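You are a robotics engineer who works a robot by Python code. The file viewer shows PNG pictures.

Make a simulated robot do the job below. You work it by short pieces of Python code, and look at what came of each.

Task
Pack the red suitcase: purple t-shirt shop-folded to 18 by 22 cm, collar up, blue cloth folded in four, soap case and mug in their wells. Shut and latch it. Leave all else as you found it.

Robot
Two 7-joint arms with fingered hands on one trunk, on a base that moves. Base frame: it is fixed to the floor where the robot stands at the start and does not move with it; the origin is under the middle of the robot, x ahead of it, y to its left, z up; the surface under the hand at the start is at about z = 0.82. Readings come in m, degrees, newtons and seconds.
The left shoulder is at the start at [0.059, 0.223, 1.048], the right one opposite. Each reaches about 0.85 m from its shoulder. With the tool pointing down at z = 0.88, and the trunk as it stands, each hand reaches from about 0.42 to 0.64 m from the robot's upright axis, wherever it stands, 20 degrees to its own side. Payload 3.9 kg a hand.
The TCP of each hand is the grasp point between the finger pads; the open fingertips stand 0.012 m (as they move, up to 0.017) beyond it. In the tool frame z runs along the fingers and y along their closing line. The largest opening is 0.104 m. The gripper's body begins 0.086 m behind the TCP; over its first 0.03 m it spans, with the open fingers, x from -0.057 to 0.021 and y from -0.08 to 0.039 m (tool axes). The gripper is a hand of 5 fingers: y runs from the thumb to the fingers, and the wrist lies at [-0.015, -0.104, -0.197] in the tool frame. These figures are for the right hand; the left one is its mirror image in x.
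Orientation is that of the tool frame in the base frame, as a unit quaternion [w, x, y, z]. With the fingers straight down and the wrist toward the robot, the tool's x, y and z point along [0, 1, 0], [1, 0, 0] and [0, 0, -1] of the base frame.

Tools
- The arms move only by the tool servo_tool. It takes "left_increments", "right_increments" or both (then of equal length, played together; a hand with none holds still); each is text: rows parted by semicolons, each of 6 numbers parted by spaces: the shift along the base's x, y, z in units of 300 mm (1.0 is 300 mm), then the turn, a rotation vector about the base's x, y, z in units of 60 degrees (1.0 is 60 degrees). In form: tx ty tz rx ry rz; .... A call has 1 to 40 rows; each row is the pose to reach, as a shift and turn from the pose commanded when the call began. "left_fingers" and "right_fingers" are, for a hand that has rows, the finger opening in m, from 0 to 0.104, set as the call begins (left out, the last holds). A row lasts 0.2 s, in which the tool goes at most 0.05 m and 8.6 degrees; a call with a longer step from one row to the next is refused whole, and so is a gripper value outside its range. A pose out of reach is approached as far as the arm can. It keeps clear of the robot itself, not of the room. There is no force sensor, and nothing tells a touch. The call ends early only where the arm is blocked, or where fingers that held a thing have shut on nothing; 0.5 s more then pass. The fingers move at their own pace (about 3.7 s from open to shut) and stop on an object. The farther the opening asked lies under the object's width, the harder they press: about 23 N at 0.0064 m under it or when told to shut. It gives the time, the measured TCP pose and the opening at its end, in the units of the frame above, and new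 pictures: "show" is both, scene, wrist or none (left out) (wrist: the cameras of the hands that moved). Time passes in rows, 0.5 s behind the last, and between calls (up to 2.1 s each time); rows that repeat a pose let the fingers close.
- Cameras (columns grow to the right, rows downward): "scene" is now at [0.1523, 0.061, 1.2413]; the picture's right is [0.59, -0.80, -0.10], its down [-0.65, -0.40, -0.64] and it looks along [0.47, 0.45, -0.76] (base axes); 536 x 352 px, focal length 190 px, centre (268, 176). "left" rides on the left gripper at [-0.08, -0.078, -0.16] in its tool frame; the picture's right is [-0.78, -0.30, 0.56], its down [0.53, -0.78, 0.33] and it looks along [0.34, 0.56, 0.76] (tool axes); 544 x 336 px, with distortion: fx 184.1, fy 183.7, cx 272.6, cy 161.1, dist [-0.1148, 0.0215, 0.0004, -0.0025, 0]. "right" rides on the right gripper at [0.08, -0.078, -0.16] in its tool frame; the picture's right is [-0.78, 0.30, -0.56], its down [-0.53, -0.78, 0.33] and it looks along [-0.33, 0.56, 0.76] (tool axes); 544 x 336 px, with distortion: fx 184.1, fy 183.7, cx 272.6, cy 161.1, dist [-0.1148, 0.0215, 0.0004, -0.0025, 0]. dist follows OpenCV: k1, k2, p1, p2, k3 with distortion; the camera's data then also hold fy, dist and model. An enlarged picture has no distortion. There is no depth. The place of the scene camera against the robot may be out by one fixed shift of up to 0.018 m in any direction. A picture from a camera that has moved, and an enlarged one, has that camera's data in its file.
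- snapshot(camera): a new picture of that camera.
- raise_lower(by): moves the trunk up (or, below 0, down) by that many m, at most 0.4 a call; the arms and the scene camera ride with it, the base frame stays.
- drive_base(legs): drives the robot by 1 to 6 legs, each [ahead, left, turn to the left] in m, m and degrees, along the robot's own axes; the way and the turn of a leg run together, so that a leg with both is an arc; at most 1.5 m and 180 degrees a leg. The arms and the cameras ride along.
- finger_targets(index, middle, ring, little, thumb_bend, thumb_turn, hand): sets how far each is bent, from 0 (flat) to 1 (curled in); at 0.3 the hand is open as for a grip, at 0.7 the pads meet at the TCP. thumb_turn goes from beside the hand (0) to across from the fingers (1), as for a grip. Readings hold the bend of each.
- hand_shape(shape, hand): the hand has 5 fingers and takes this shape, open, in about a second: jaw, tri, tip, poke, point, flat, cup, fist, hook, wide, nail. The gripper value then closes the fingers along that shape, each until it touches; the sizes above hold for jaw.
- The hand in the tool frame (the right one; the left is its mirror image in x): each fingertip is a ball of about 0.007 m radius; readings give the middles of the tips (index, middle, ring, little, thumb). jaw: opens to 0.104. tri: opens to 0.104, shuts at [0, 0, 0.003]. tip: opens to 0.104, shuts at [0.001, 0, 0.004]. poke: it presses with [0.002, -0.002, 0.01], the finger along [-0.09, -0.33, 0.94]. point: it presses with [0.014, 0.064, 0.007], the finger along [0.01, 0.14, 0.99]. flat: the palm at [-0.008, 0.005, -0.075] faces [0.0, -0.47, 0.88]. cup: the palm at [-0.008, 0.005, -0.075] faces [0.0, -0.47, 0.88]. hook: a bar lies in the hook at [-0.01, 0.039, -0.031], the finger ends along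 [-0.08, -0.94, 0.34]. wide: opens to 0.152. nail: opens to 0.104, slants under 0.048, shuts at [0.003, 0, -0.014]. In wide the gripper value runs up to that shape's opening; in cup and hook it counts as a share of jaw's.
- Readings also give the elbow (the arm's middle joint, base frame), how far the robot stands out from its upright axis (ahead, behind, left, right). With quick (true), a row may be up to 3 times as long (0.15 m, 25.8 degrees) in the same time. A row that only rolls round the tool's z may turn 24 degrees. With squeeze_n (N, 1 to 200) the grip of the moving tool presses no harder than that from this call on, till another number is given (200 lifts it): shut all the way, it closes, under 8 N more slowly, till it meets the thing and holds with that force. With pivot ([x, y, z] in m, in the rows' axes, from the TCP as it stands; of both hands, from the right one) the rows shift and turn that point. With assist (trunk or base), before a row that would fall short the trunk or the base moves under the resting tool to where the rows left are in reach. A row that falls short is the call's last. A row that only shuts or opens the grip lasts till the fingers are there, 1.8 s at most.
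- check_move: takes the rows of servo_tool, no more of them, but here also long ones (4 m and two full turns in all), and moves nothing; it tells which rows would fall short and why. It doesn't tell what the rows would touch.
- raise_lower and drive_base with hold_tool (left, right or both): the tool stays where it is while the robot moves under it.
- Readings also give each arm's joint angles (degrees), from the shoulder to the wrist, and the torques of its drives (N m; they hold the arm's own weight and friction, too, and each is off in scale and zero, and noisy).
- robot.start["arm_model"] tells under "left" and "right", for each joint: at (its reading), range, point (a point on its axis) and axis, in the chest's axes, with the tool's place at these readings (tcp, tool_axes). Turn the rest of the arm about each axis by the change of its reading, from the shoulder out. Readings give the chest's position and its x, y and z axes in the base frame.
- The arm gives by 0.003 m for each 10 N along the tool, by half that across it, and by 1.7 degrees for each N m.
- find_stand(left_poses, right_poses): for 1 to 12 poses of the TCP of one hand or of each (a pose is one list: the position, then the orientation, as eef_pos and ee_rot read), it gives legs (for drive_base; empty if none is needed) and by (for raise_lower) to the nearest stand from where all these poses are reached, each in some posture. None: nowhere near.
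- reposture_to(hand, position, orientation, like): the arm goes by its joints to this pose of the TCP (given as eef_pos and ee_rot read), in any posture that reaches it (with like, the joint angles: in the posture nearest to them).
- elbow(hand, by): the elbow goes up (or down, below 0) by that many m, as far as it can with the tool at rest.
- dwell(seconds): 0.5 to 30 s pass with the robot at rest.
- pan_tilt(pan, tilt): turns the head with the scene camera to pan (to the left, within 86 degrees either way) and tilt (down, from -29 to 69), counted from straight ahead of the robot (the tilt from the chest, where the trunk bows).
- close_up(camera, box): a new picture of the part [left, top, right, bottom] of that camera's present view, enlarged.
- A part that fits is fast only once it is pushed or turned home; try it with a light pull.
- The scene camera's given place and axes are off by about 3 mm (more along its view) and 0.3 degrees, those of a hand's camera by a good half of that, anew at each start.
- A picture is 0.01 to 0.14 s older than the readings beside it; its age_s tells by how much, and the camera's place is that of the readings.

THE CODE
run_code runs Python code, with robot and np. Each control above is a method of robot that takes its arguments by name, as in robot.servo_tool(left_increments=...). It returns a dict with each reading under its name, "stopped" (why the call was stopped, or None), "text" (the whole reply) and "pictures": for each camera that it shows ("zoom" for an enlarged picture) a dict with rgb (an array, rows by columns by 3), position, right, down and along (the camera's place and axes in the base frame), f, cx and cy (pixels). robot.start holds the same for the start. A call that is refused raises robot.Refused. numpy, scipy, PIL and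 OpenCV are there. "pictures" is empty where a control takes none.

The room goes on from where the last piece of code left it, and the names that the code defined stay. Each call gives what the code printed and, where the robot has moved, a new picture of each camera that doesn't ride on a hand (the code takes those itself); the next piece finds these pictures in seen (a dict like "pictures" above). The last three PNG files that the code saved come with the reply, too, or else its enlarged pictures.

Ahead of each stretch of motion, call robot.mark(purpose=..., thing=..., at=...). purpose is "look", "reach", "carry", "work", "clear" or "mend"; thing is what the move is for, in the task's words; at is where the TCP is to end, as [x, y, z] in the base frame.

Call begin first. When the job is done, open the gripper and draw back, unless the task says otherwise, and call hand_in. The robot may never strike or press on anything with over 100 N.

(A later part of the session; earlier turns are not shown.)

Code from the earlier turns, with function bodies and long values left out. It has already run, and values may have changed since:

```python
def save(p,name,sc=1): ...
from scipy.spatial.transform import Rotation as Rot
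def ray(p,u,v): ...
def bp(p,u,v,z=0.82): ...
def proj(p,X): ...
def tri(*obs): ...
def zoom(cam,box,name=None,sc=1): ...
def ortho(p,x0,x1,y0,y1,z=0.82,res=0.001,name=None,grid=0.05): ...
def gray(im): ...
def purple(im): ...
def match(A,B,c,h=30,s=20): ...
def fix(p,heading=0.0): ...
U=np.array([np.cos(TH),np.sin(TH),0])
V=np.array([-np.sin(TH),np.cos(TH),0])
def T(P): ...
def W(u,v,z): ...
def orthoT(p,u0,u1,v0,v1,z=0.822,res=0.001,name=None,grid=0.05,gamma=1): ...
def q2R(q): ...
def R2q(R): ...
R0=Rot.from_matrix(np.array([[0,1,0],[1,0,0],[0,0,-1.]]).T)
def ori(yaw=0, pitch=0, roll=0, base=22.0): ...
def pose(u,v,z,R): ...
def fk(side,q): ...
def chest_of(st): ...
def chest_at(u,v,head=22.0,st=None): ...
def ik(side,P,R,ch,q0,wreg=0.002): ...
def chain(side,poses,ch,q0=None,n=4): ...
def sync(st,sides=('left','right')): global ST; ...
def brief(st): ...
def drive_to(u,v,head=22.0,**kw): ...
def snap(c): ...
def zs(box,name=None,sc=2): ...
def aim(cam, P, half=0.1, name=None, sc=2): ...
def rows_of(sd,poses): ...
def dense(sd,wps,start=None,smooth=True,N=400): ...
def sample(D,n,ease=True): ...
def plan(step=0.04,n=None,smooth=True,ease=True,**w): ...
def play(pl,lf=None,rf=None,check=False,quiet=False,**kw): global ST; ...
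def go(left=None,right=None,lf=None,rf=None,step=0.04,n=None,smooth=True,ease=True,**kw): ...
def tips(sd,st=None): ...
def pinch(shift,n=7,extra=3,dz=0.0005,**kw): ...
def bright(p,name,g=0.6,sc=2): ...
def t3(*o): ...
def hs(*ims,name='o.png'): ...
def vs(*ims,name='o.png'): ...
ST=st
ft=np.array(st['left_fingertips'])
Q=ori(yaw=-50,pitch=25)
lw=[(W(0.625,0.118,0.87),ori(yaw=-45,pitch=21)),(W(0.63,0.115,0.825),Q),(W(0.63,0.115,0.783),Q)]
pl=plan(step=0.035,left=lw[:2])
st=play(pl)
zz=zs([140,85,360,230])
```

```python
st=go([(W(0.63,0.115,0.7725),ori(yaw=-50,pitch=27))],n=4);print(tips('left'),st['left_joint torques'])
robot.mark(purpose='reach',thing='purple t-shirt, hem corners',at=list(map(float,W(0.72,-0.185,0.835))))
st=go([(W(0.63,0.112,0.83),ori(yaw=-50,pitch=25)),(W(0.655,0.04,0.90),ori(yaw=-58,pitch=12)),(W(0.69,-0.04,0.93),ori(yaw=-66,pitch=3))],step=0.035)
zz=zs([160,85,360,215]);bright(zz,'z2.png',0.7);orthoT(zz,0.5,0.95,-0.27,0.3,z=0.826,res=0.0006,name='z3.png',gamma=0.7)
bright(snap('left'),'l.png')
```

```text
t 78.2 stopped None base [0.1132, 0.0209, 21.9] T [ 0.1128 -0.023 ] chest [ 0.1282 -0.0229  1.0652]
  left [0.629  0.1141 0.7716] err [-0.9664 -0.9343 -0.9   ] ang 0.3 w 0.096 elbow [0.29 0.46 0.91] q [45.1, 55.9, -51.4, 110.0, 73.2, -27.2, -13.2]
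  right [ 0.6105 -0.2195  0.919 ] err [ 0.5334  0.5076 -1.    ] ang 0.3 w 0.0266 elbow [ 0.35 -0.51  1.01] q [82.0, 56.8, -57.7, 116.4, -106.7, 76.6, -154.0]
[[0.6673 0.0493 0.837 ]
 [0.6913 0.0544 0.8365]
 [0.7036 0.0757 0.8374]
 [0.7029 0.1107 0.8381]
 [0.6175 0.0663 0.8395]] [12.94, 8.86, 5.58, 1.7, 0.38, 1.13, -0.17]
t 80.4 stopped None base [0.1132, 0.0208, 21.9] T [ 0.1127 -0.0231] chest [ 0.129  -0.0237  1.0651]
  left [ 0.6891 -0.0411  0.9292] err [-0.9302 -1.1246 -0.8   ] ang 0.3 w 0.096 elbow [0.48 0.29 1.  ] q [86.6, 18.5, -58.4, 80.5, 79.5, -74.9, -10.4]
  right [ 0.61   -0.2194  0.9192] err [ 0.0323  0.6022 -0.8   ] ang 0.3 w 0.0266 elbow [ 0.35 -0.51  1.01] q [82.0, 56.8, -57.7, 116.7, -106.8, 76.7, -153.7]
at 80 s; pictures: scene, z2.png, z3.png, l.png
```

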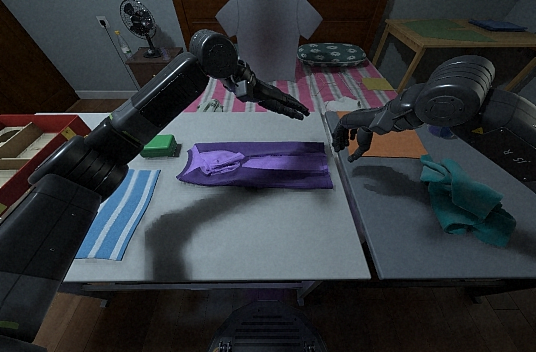

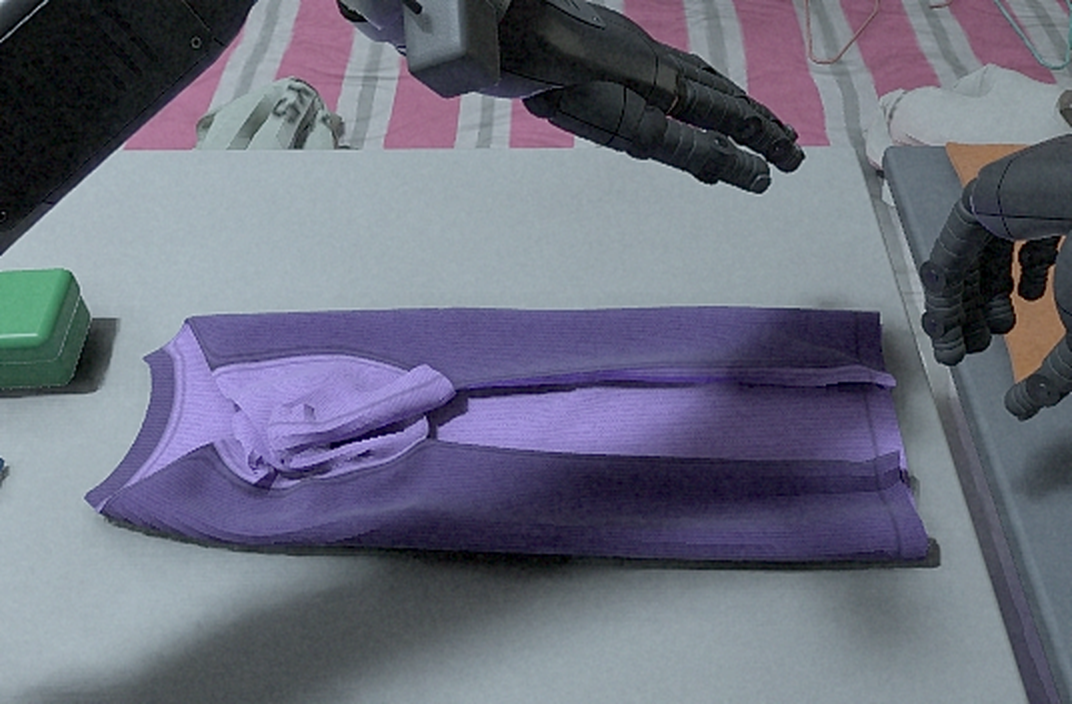

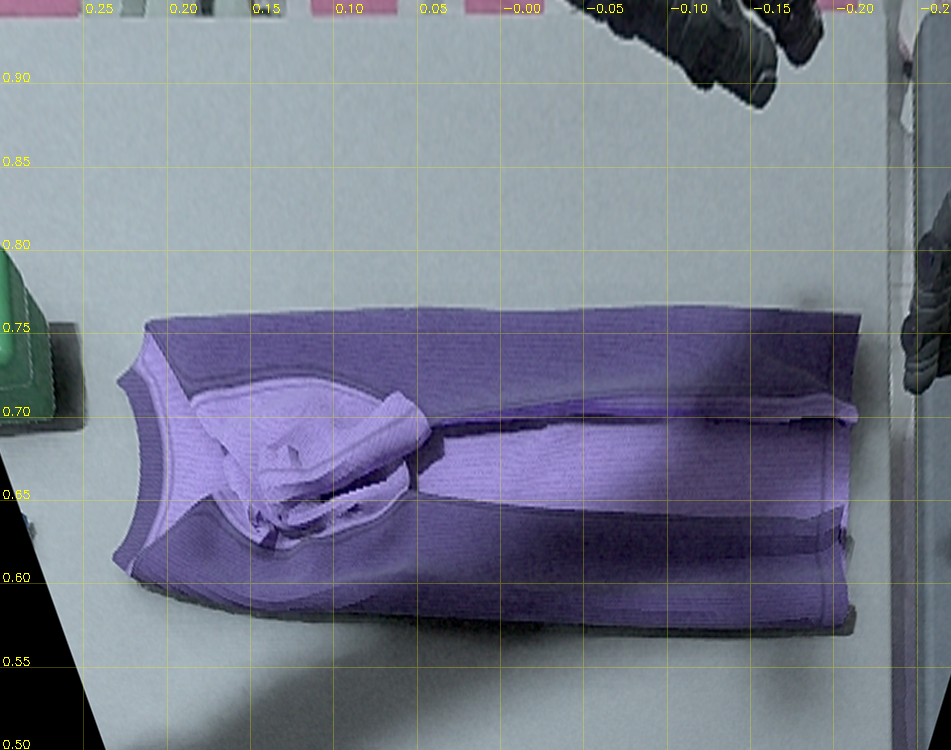

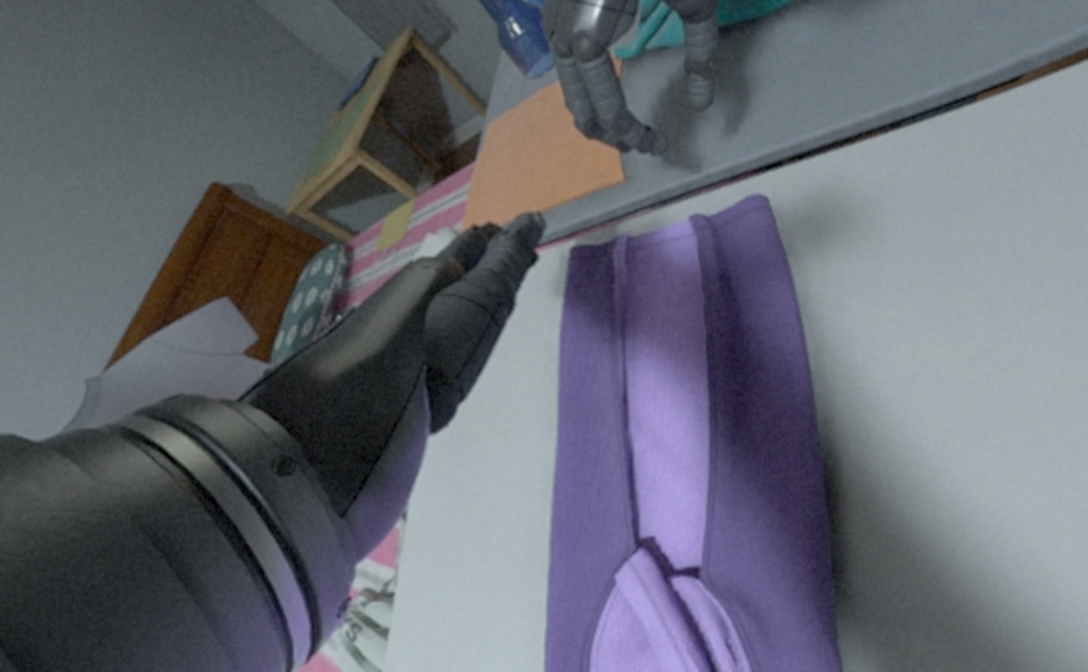

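```python
ch=chest_of(ST)
for yw in (45,55,65):
    chain('right',[(W(0.592,-0.19,0.832),ori(yaw=yw)),(W(0.598,-0.08,0.97),ori(yaw=yw,pitch=-8)),(W(0.602,0.04,0.99),ori(yaw=yw,pitch=-15)),(W(0.61,0.2,0.86),ori(yaw=yw,pitch=-25))],ch)
for yw in (-55,-70):
    chain('left',[(W(0.735,-0.19,0.832),ori(yaw=yw)),(W(0.741,-0.08,0.97),ori(yaw=yw,pitch=5)),(W(0.745,0.04,0.99),ori(yaw=yw,pitch=10)),(W(0.75,0.2,0.86),ori(yaw=yw,pitch=15))],ch)
zl=aim('left',W(0.665,-0.18,0.825),0.14);zr=aim('right',W(0.66,-0.17,0.825),0.15)
hs(orthoT(zl,0.54,0.8,-0.25,-0.1,z=0.826,res=0.0004,grid=0.02,gamma=0.7),orthoT(zr,0.54,0.8,-0.25,-0.1,z=0.826,res=0.0004,grid=0.02,gamma=0.7))
```

```text
right [ 0.592 -0.19   0.832] q [  72.   56.  -63.  117. -109.   64. -168.] err 0.000 0.0 elbow [ 0.35 -0.51  0.98]
right [ 0.598 -0.08   0.97 ] q [  96.   31.  -64.  104. -100.   89. -154.] err 0.000 0.0 elbow [ 0.46 -0.4   1.05]
right [0.602 0.04  0.99 ] q [ 103.    7.  -69.   83. -100.   93. -151.] err 0.000 0.0 elbow [ 0.49 -0.27  1.09]
right [0.61 0.2  0.86] q [ 102.  -21.  -90.   46.  -92.   76. -157.] err 0.012 3.8 elbow [ 0.47 -0.11  1.07]
right [ 0.592 -0.19   0.832] q [ 129.   50. -134.  116.  -90.   28. -170.] err 0.005 3.2 elbow [ 0.36 -0.49  1.16]
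right [ 0.598 -0.08   0.97 ] q [ 129.   33. -108.  102.  -70.   56. -170.] err 0.000 0.0 elbow [ 0.41 -0.41  1.2 ]
right [0.602 0.04  0.99 ] q [ 129.    9. -105.   81.  -64.   65. -167.] err 0.000 0.0 elbow [ 0.45 -0.28  1.22]
right [0.61 0.2  0.86] q [ 102.  -21.  -90.   46.  -90.   75. -168.] err 0.013 4.1 elbow [ 0.47 -0.11  1.07]
right [ 0.592 -0.19   0.832] q [ 136.   44. -145.  119.  -93.   18. -170.] err 0.014 9.2 elbow [ 0.37 -0.47  1.19]
right [ 0.598 -0.08   0.97 ] q [ 101.   33.  -71.  103.  -90.   81. -170.] err 0.009 4.8 elbow [ 0.45 -0.41  1.08]
right [0.602 0.04  0.99 ] q [ 106.    9.  -73.   81.  -90.   87. -170.] err 0.004 1.8 elbow [ 0.49 -0.28  1.11]
right [0.61 0.2  0.86] q [ 103.  -21.  -92.   49.  -90.   74. -170.] err 0.016 6.9 elbow [ 0.46 -0.11  1.08]
left [ 0.735 -0.19   0.832] q [ 86.  -9. -68.  45.  67. -61.  -5.] err 0.000 0.0 elbow [0.48 0.12 1.  ]
left [ 0.741 -0.08   0.97 ] q [ 94.   9. -59.  65.  74. -72.  -4.] err 0.000 0.0 elbow [0.49 0.23 1.04]
left [0.745 0.04  0.99 ] q [ 90.  26. -52.  75.  81. -73. -12.] err 0.000 0.0 elbow [0.47 0.32 1.02]
left [0.75 0.2  0.86] q [ 69.  43. -43.  74.  92. -65. -39.] err 0.000 0.0 elbow [0.39 0.41 0.95]
left [ 0.735 -0.19   0.832] q [ 88. -14. -63.  33.  77. -64. -31.] err 0.000 0.0 elbow [0.48 0.1  1.01]
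left [ 0.741 -0.08   0.97 ] q [ 94.   6. -55.  55.  83. -76. -26.] err 0.000 0.0 elbow [0.49 0.21 1.04]
left [0.745 0.04  0.99 ] q [ 90.  22. -48.  64.  90. -80. -33.] err 0.000 0.0 elbow [0.48 0.3  1.03]
left [0.75 0.2  0.86] q [ 73.  36. -40.  60.  99. -78. -59.] err 0.000 0.0 elbow [0.42 0.38 0.95]
at 80 s; pictures: o.png
```

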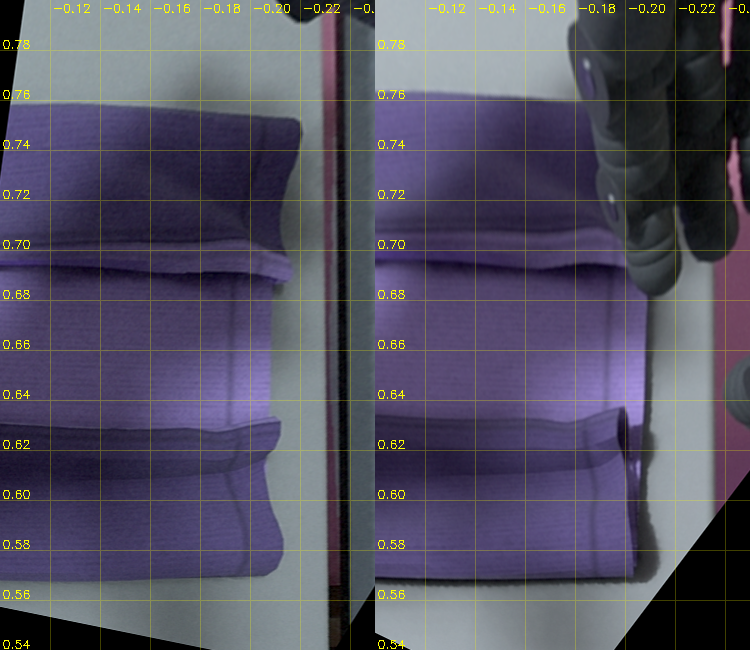

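```python
st=robot.hand_shape(shape='jaw',hand='left');ST=st
QL=ori(yaw=-68);QR=ori(yaw=42)
lw=[(W(0.722,-0.15,0.895),ori(yaw=-68,pitch=1)),(W(0.7276,-0.1846,0.862),QL)]
rw=[(W(0.598,-0.195,0.89),ori(yaw=39)),(W(0.594,-0.186,0.862),QR)]
t=go(lw,rw,n=12,check=True)
if 'every row' in t:
    st=go(lw,rw,n=12,lf=0.034,rf=0.034)
    print(tips('left'),tips('right'))
    zz=zs([230,60,420,215]);bright(zz,'z3.png',0.7)
    bright(snap('left'),'l.png');bright(snap('right'),'r.png')
```

```text
every row is in reach
t 84.6 stopped None base [0.1132, 0.0209, 21.9] T [ 0.1128 -0.023 ] chest [ 0.1295 -0.0249  1.0647]
  left [ 0.7272 -0.1857  0.8608] err [-0.4251 -1.1286 -1.2   ] ang 0.2 w 0.032 elbow [0.49 0.13 1.03] q [93.7, -8.4, -75.8, 41.7, 88.3, -61.2, -22.0]
  right [ 0.5941 -0.1862  0.8608] err [ 0.1032 -0.2144 -1.2   ] ang 0.3 w 0.0349 elbow [ 0.35 -0.51  0.99] q [75.2, 55.2, -60.7, 118.1, -108.0, 68.8, -162.9]
[[ 0.7303 -0.2103  0.857 ]
 [ 0.7459 -0.2047  0.8561]
 [ 0.7626 -0.198   0.8605]
 [ 0.7756 -0.1957  0.8726]
 [ 0.7177 -0.1632  0.8569]] [[ 0.6083 -0.1657  0.8573]
 [ 0.6189 -0.1783  0.856 ]
 [ 0.6309 -0.1908  0.8602]
 [ 0.6421 -0.2004  0.8721]
 [ 0.5764 -0.2026  0.8578]]
at 85 s; pictures: scene, z3.png, l.png, r.png
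```

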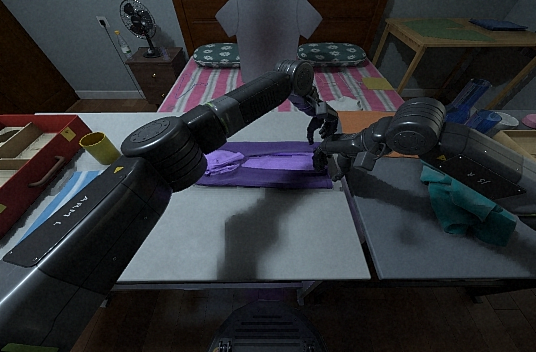

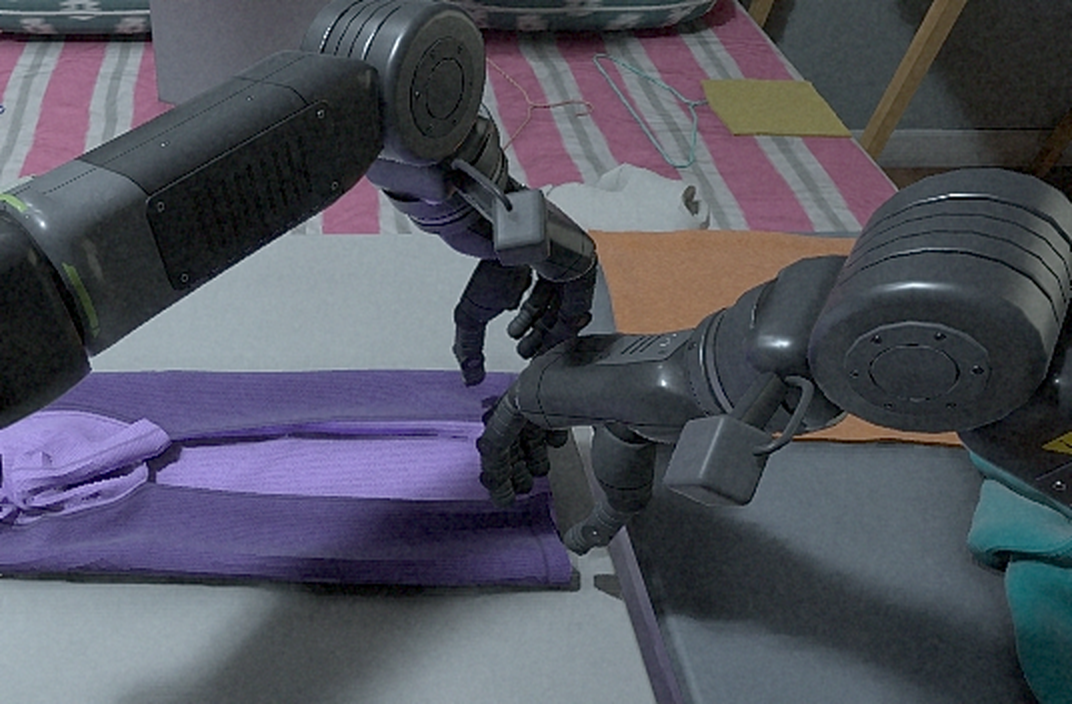

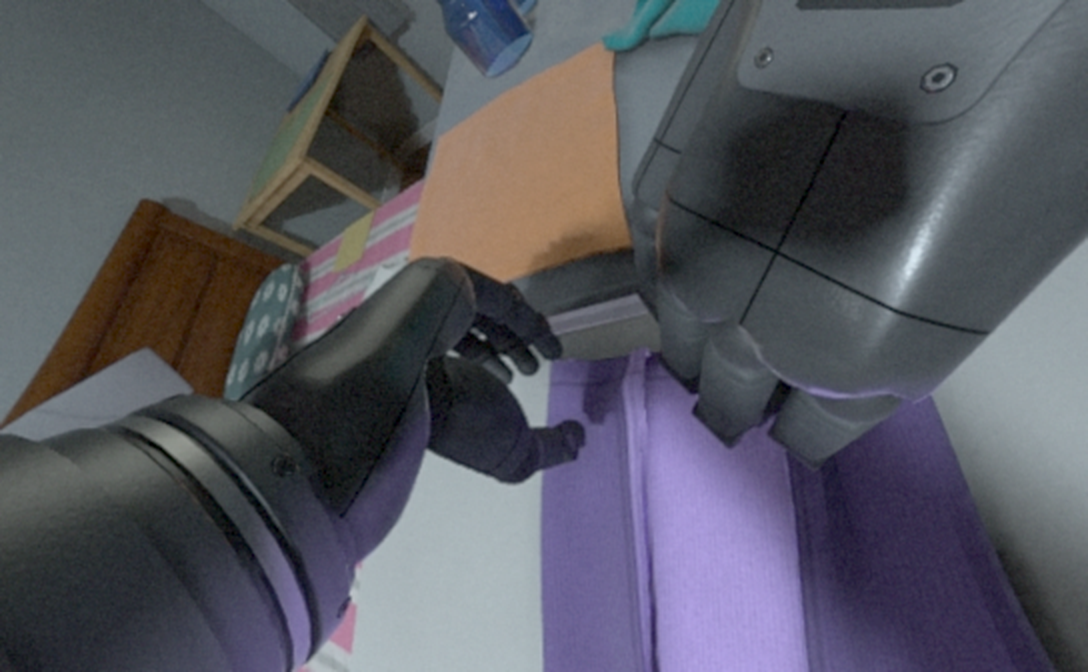

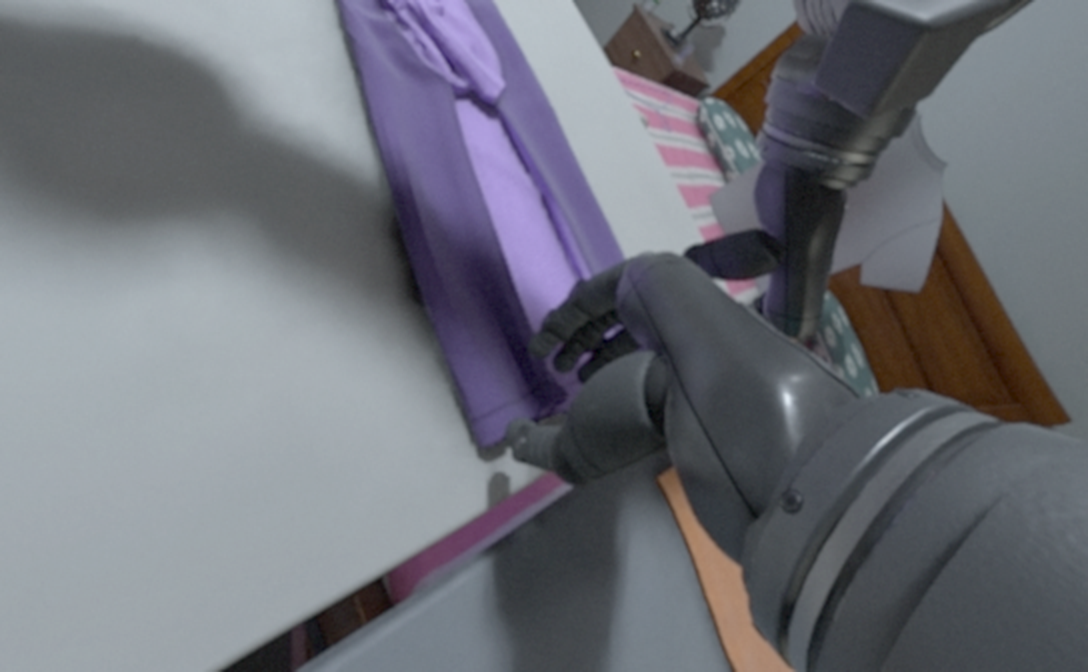

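```python
dR=U*np.cos(np.radians(42))+V*np.sin(np.radians(42));dL=U*np.cos(np.radians(68))-V*np.sin(np.radians(68))
st=go([(W(0.7276,-0.1826,0.8305),QL)],[(W(0.596,-0.183,0.8305),QR)],n=5)
print(tips('left'),tips('right'))
zl=aim('left',W(0.728,-0.185,0.825),0.06);bright(zl,'z0.png');zr=aim('right',W(0.596,-0.183,0.825),0.06)
st=pinch({'left':-dL*0.013,'right':dR*0.013},n=6,extra=3,dz=0.0005)
print(tips('left'),tips('right'))
zl=aim('left',W(0.723,-0.172,0.825),0.06);bright(zl,'z1.png');zr=aim('right',W(0.606,-0.174,0.825),0.06);bright(zr,'z2.png')
```

```text
t 86.1 stopped None base [0.1132, 0.0208, 21.8] T [ 0.1127 -0.0231] chest [ 0.1271 -0.0244  1.0652]
  left [ 0.7265 -0.1836  0.8343] err [-1.0863 -1.0279  3.8   ] ang 0.3 w 0.0333 elbow [0.49 0.13 1.03] q [93.7, -8.0, -83.9, 41.0, 95.2, -56.1, -23.4]
  right [ 0.5963 -0.1829  0.8347] err [0.3059 0.102  4.2   ] ang 0.3 w 0.0358 elbow [ 0.35 -0.5   0.98] q [72.2, 54.6, -62.3, 117.1, -111.5, 65.7, -163.1]
[[ 0.7296 -0.2082  0.8305]
 [ 0.7452 -0.2026  0.8296]
 [ 0.7619 -0.1959  0.834 ]
 [ 0.7749 -0.1936  0.8461]
 [ 0.7183 -0.1607  0.8306]] [[ 0.6105 -0.1623  0.8312]
 [ 0.6213 -0.1757  0.8327]
 [ 0.6331 -0.1875  0.8343]
 [ 0.6443 -0.1971  0.8463]
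 [ 0.5772 -0.2003  0.8316]]
t 89.2 stopped None base [0.1132, 0.0208, 21.8] T [ 0.1127 -0.0231] chest [ 0.1271 -0.0246  1.0649]
  left [ 0.7214 -0.1727  0.8348] err [-1.3039 -2.1818  3.8   ] ang 0.2 w 0.0 elbow [0.49 0.15 1.03] q [93.6, -4.4, -84.1, 46.7, 94.3, -55.8, -20.9]
  right [ 0.6052 -0.1746  0.8349] err [-0.413  -0.3457  3.9   ] ang 0.3 w 0.0 elbow [ 0.36 -0.49  0.97] q [72.9, 52.3, -62.6, 115.1, -112.0, 66.3, -163.0]
[[ 0.7167 -0.179   0.8286]
 [ 0.7352 -0.1715  0.8295]
 [ 0.7471 -0.1623  0.8346]
 [ 0.7618 -0.1584  0.8465]
 [ 0.7181 -0.1621  0.8314]] [[ 0.6031 -0.1684  0.8308]
 [ 0.6143 -0.1804  0.8322]
 [ 0.6224 -0.1951  0.8346]
 [ 0.6351 -0.2058  0.8467]
 [ 0.5973 -0.1818  0.8309]]
at 89 s; pictures: scene, z0.png, z1.png, z2.png
```

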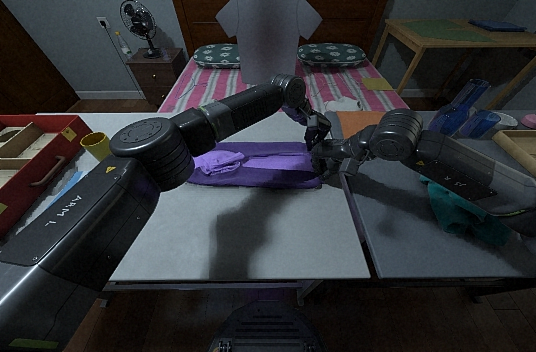

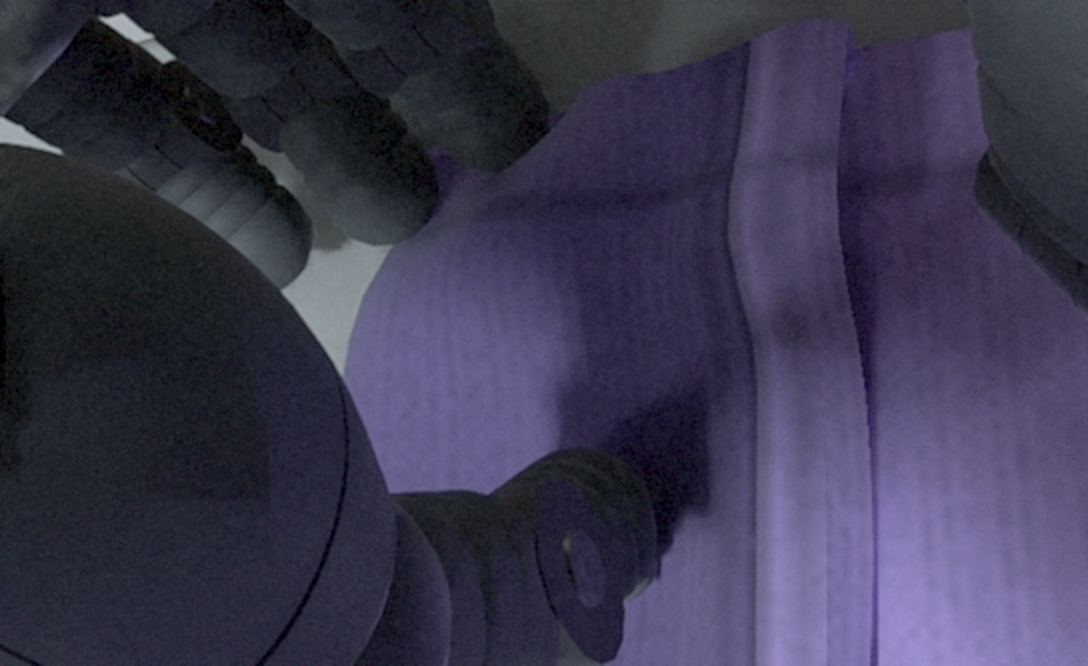

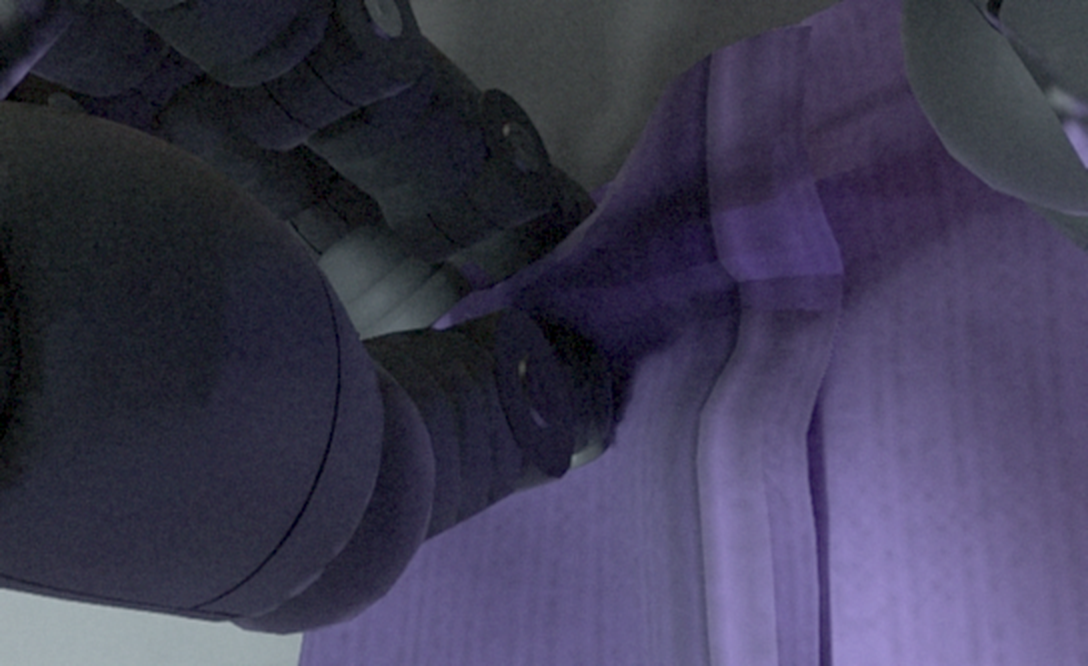

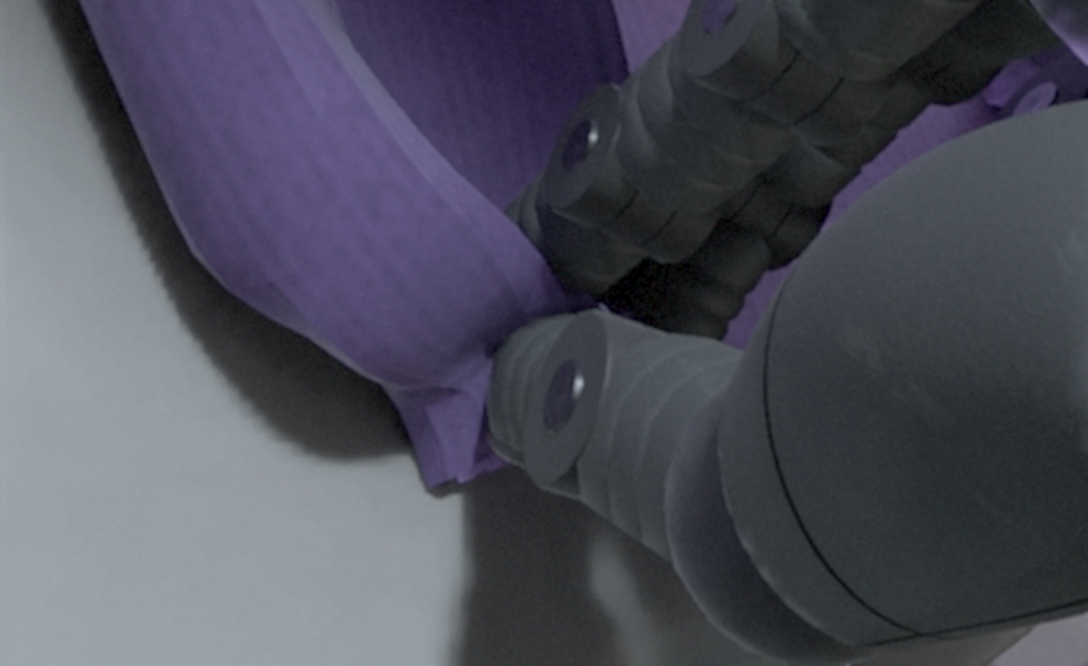

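```python
robot.mark(purpose='work',thing='purple t-shirt, fold the hem up to the shoulders',at=list(map(float,W(0.73,0.18,0.86))))
lw=[(W(0.724,-0.164,0.862),ori(yaw=-68)),(W(0.729,-0.125,0.925),ori(yaw=-68))]
rw=[(W(0.604,-0.167,0.862),ori(yaw=42)),(W(0.603,-0.128,0.925),ori(yaw=42))]
t=go(lw,rw,n=6,check=True)
if 'every row' in t:
    st=go(lw,rw,n=6)
    zz=zs([150,50,390,215]);bright(zz,'z3.png',0.7)
    bright(snap('left'),'l.png');bright(snap('right'),'r.png')
```

```text
every row is in reach
t 91.4 stopped None base [0.1132, 0.0208, 21.9] T [ 0.1127 -0.0231] chest [ 0.1298 -0.0242  1.0646]
  left [ 0.7286 -0.1262  0.9249] err [-0.4303 -1.2177 -0.1   ] ang 0.2 w 0.0 elbow [0.49 0.19 1.08] q [101.7, 2.5, -80.7, 52.7, 98.2, -64.0, -19.7]
  right [ 0.6032 -0.1277  0.9238] err [ 0.201   0.3413 -1.2   ] ang 0.3 w 0.0 elbow [ 0.41 -0.46  1.01] q [84.8, 43.6, -60.0, 114.7, -106.9, 78.6, -155.5]
at 91 s; pictures: scene, z3.png, l.png, r.png
```

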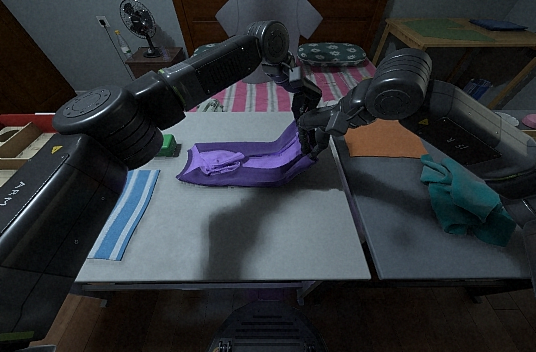

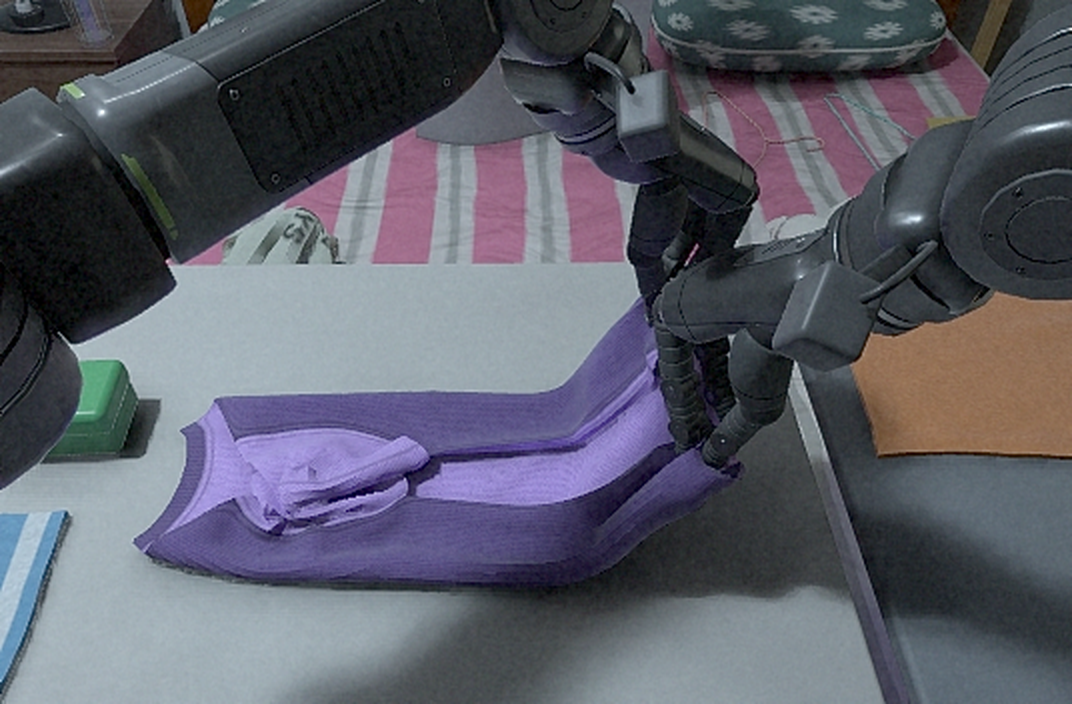

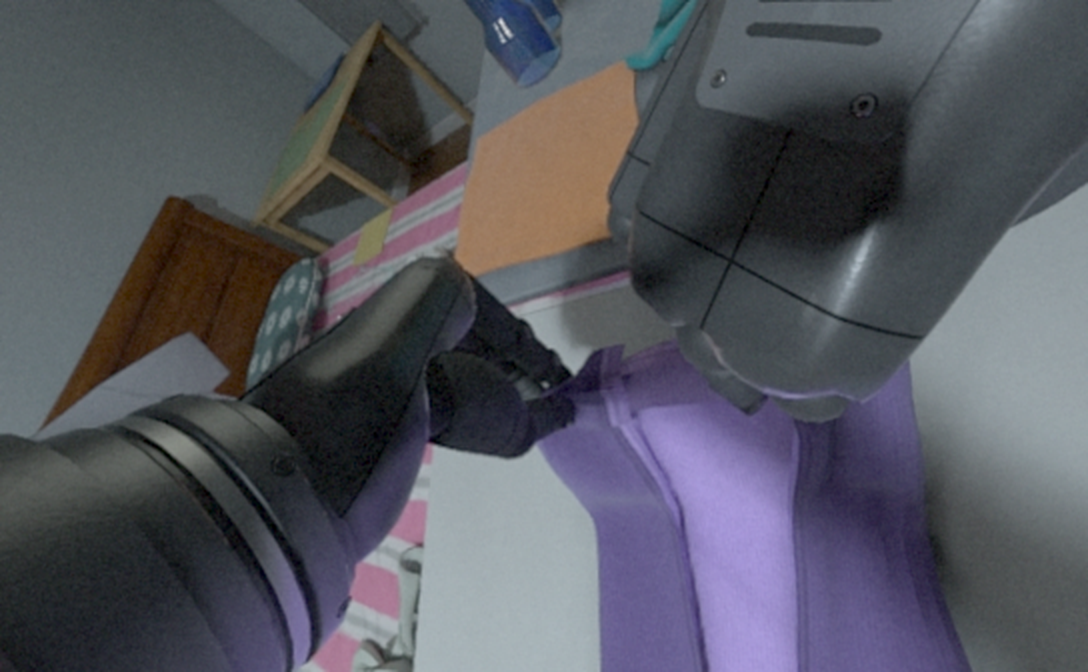

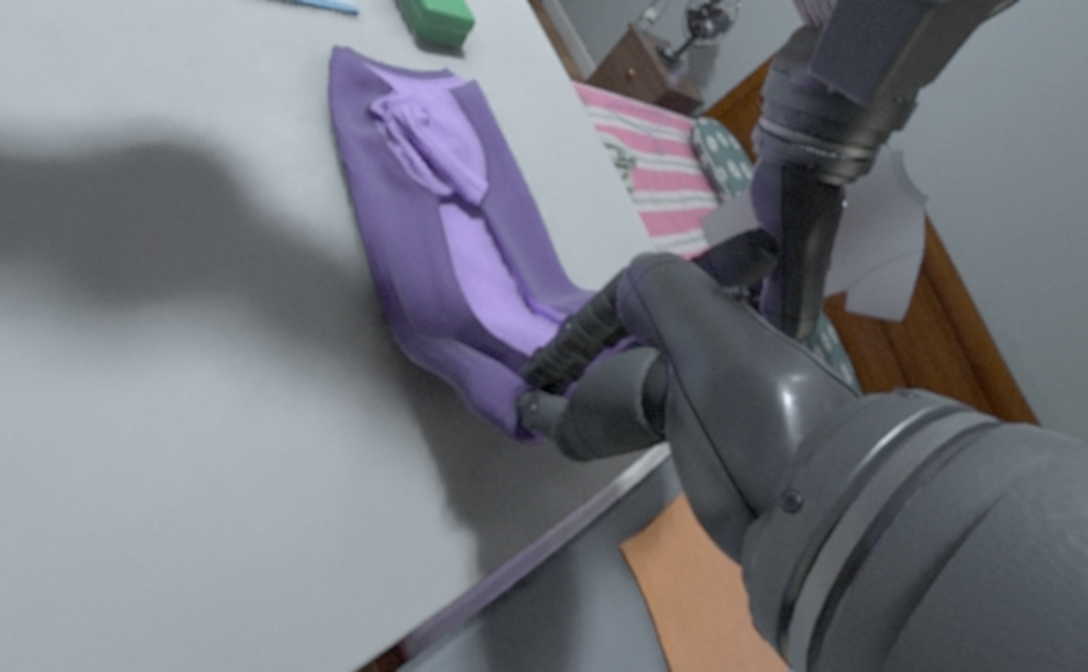

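```python
def tiltU(Q,a): return Rot.from_rotvec(-U*np.radians(a))*Q   # a>0: top of the hand leans toward +v
def tiltV(Q,a): return Rot.from_rotvec(V*np.radians(a))*Q    # a>0: top leans toward +u
print(T(tiltU(R0,10).apply([0,0,-1])),T(tiltV(R0,10).apply([0,0,-1])))
arc=[(-0.07,0.972,2),(0.01,0.99,4),(0.09,0.966,7),(0.145,0.915,9),(0.168,0.878,10)]
lw=[(W(0.730+0.001*(i+1),v,z),tiltU(QL,a)) for i,(v,z,a) in enumerate(arc)]
rw=[(W(0.603+0.001*(i+1),v-0.003,z),tiltU(QR,a)) for i,(v,z,a) in enumerate(arc)]
t=go(lw,rw,step=0.03,check=True)
chain('left',lw,chest_of(ST));chain('right',rw,chest_of(ST))
if 'every row' in t:
    st=go(lw,rw,step=0.03)
    zz=zs([120,70,360,225]);bright(zz,'z3.png',0.7)
    bright(snap('left'),'l.png');bright(snap('right'),'r.png')
```

```text
[0.     0.1736 0.9848] [ 0.1736 -0.      0.9848]
every row is in reach
left [ 0.731 -0.07   0.972] q [104.  11. -77.  58. 102. -68. -22.] err 0.000 0.0 elbow [0.49 0.24 1.09]
left [0.732 0.01  0.99 ] q [104.  22. -74.  64. 105. -71. -26.] err 0.000 0.0 elbow [0.48 0.3  1.09]
left [0.733 0.09  0.966] q [ 99.  33. -71.  67. 109. -72. -34.] err 0.000 0.0 elbow [0.45 0.36 1.06]
left [0.734 0.145 0.915] q [ 92.  39. -70.  67. 111. -70. -43.] err 0.000 0.0 elbow [0.43 0.39 1.03]
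left [0.735 0.168 0.878] q [ 87.  41. -69.  66. 113. -69. -49.] err 0.000 0.0 elbow [0.42 0.4  1.02]
right [ 0.604 -0.073  0.972] q [  94.   32.  -62.  109. -107.   86. -150.] err 0.000 0.0 elbow [ 0.45 -0.41  1.04]
right [0.605 0.007 0.99 ] q [  99.   17.  -65.  100. -109.   89. -145.] err 0.000 0.0 elbow [ 0.49 -0.33  1.07]
right [0.606 0.087 0.966] q [ 100.    4.  -71.   89. -114.   88. -142.] err 0.000 0.0 elbow [ 0.5  -0.25  1.07]
right [0.607 0.142 0.915] q [  97.   -6.  -76.   80. -119.   84. -141.] err 0.000 0.0 elbow [ 0.49 -0.2   1.05]
right [0.608 0.165 0.878] q [  95.  -10.  -80.   75. -122.   81. -141.] err 0.000 0.0 elbow [ 0.49 -0.17  1.04]
t 95.1 stopped None base [0.1132, 0.0209, 21.9] T [ 0.1128 -0.023 ] chest [ 0.1296 -0.0209  1.0651]
  left [0.7348 0.1679 0.8767] err [-0.2115 -0.1332 -1.3   ] ang 0.1 w 0.0 elbow [0.42 0.4  1.01] q [87.5, 41.0, -69.0, 66.3, 112.4, -68.4, -48.1]
  right [0.608  0.1648 0.8768] err [ 0.0216 -0.1663 -1.2   ] ang 0.5 w 0.0 elbow [ 0.49 -0.18  1.08] q [101.6, -7.8, -88.2, 76.5, -113.7, 73.9, -136.7]
at 95 s; pictures: scene, z3.png, l.png, r.png
```

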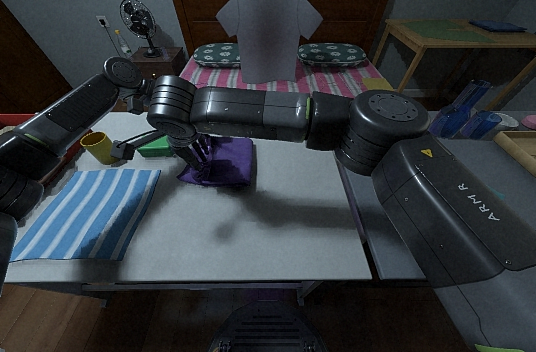

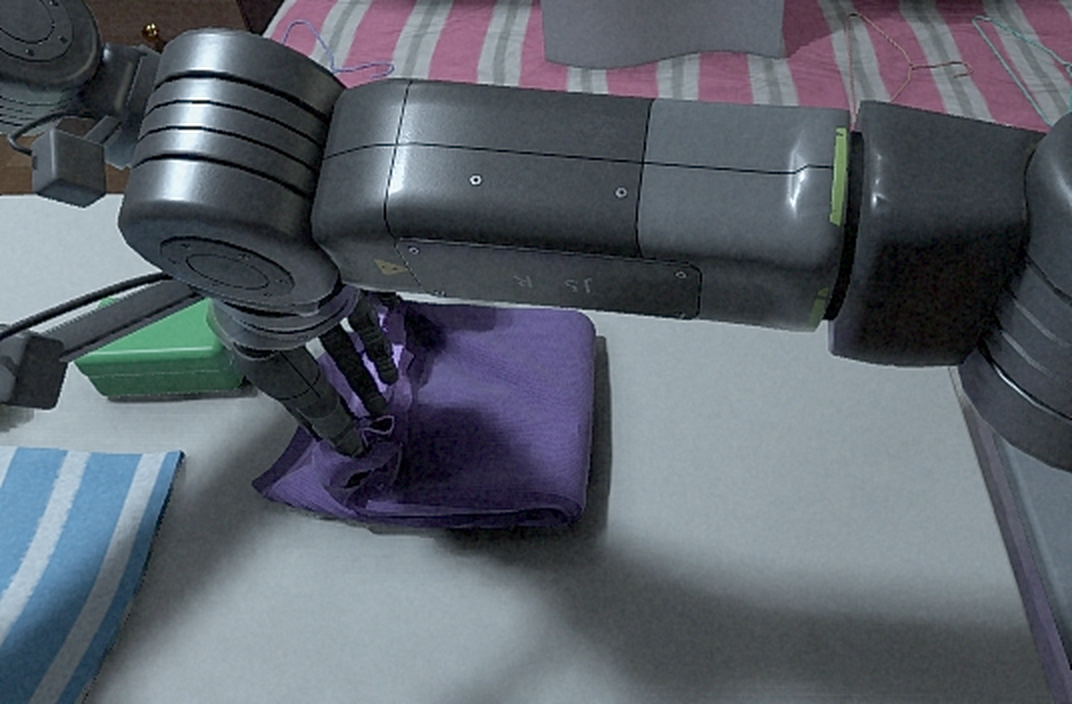

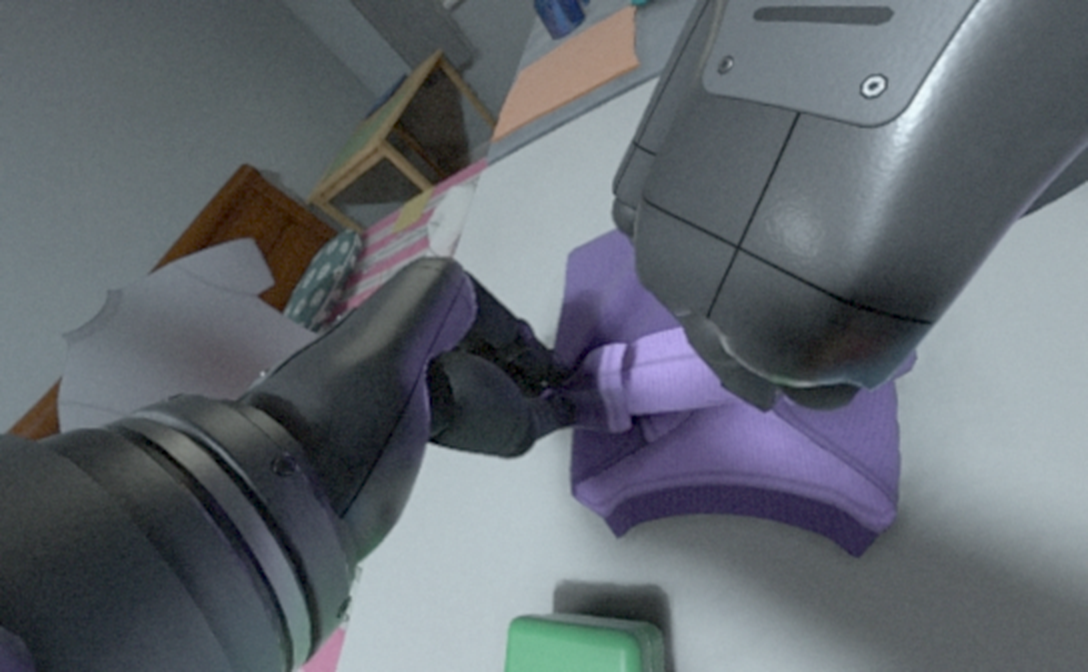

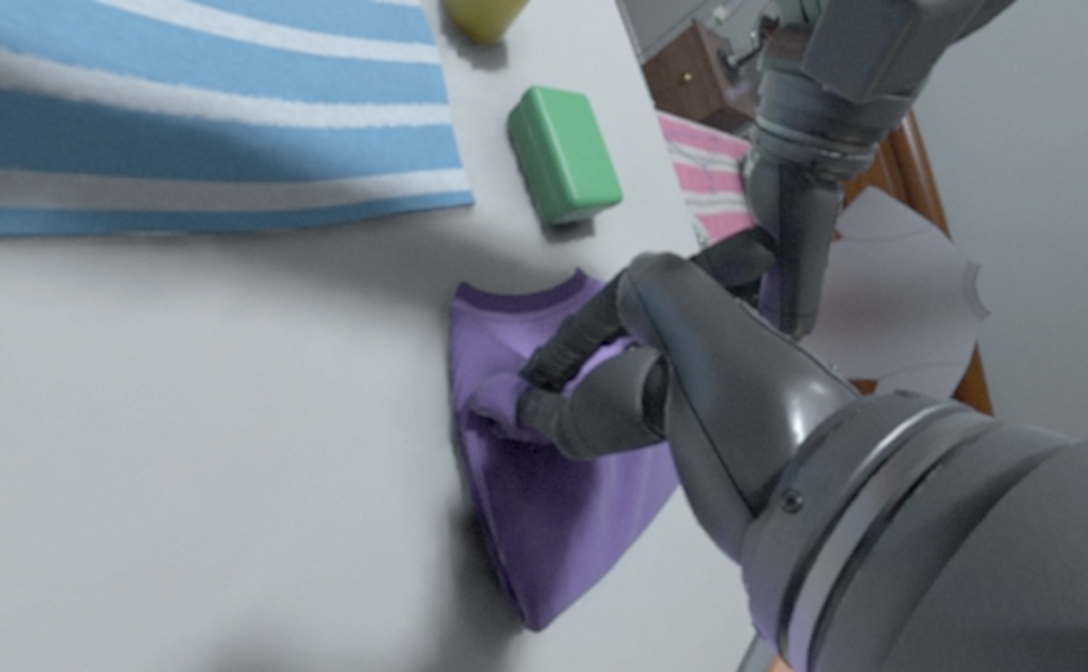

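```python
zz=aim('scene',W(0.66,0.11,0.83),0.2)
zr=aim('right',W(0.63,0.11,0.83),0.2)
hs(orthoT(zz,0.53,0.82,-0.05,0.3,z=0.83,res=0.0006,grid=0.02,gamma=0.7),orthoT(zr,0.53,0.82,-0.05,0.3,z=0.83,res=0.0006,grid=0.02,gamma=0.7))
bright(zz,'z1.png')
```

```text
at 95 s; pictures: o.png, z1.png
```

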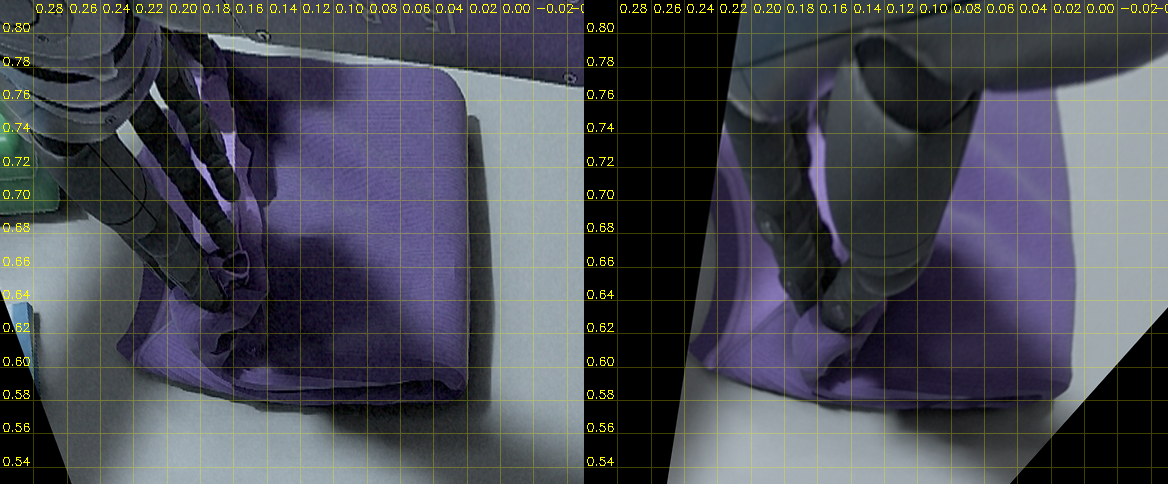

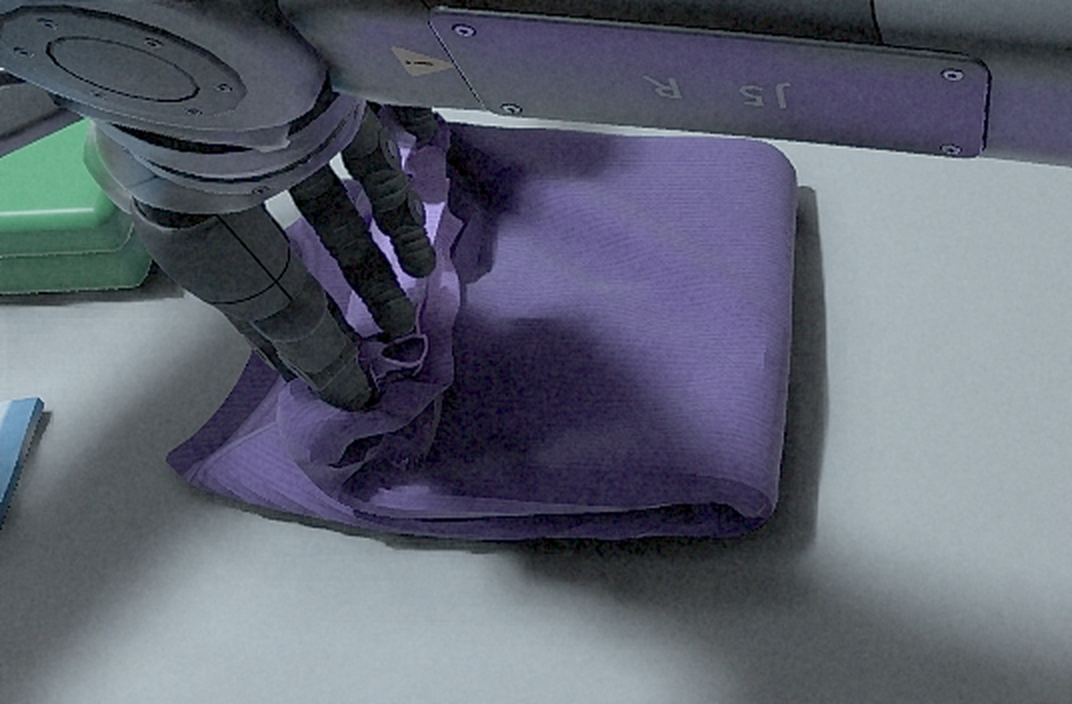

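```python
st=go([(W(0.735,0.174,0.853),tiltU(QL,12))],[(W(0.608,0.171,0.853),tiltU(QR,12))],n=3,quiet=True)
robot.mark(purpose='clear',thing='purple t-shirt, hem',at=list(map(float,W(0.70,0.19,0.95))))
lw=[(W(0.731,0.187,0.853),tiltU(QL,8)),(W(0.733,0.215,0.857),tiltU(QL,5)),(W(0.735,0.228,0.885),tiltU(QL,3)),(W(0.735,0.225,0.95),ori(yaw=-72))]
rw=[(W(0.615,0.182,0.853),tiltU(QR,8)),(W(0.613,0.21,0.857),tiltU(QR,5)),(W(0.60,0.218,0.885),tiltU(QR,3)),(W(0.565,0.17,0.95),ori(yaw=38))]
a=plan(n=5,left=lw[:1],right=rw[:1],ease=False)
pl={sd:a[sd]+sample(dense(sd,w[1:],start=w[0]),7) for sd,w in (('left',lw),('right',rw))}
b={'left':sample(dense('left',[(W(0.70,0.17,0.97),ori(yaw=-82))],start=lw[-1]),12),
   'right':sample(dense('right',[(W(0.52,0.0,1.0),ori(yaw=25)),(W(0.52,-0.22,1.03),ori(yaw=10))],start=rw[-1]),12)}
pl={sd:pl[sd]+b[sd] for sd in pl}
t=play(pl,check=True)
if 'every row' in t:
    st=play(pl,lf=0.04,rf=0.034)
    zz=aim('scene',W(0.66,0.11,0.83),0.2);bright(zz,'z1.png',0.7)
    zl=aim('left',W(0.66,0.11,0.83),0.2);bright(zl,'z2.png',0.7)
    hs(orthoT(zz,0.53,0.82,-0.05,0.3,z=0.83,res=0.0006,grid=0.02,gamma=0.7),orthoT(zl,0.53,0.82,-0.05,0.3,z=0.83,res=0.0006,grid=0.02,gamma=0.7))
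```

```text
every row is in reach
t 102.3 stopped None base [0.1132, 0.0209, 21.9] T [ 0.1128 -0.023 ] chest [ 0.1279 -0.0231  1.0674]
  left [0.6997 0.1692 0.9693] err [-0.2664 -0.8047 -0.7   ] ang 0.2 w 0.04 elbow [0.44 0.39 1.07] q [99.1, 38.4, -69.2, 66.8, 111.2, -86.5, -50.6]
  right [ 0.5194 -0.2202  1.0296] err [-0.5718 -0.2165 -0.4   ] ang 0.4 w 0.0336 elbow [ 0.33 -0.52  1.12] q [118.0, 61.3, -73.7, 130.5, -93.6, 90.1, -120.0]
at 102 s; pictures: scene, z1.png, z2.png, o.png
```

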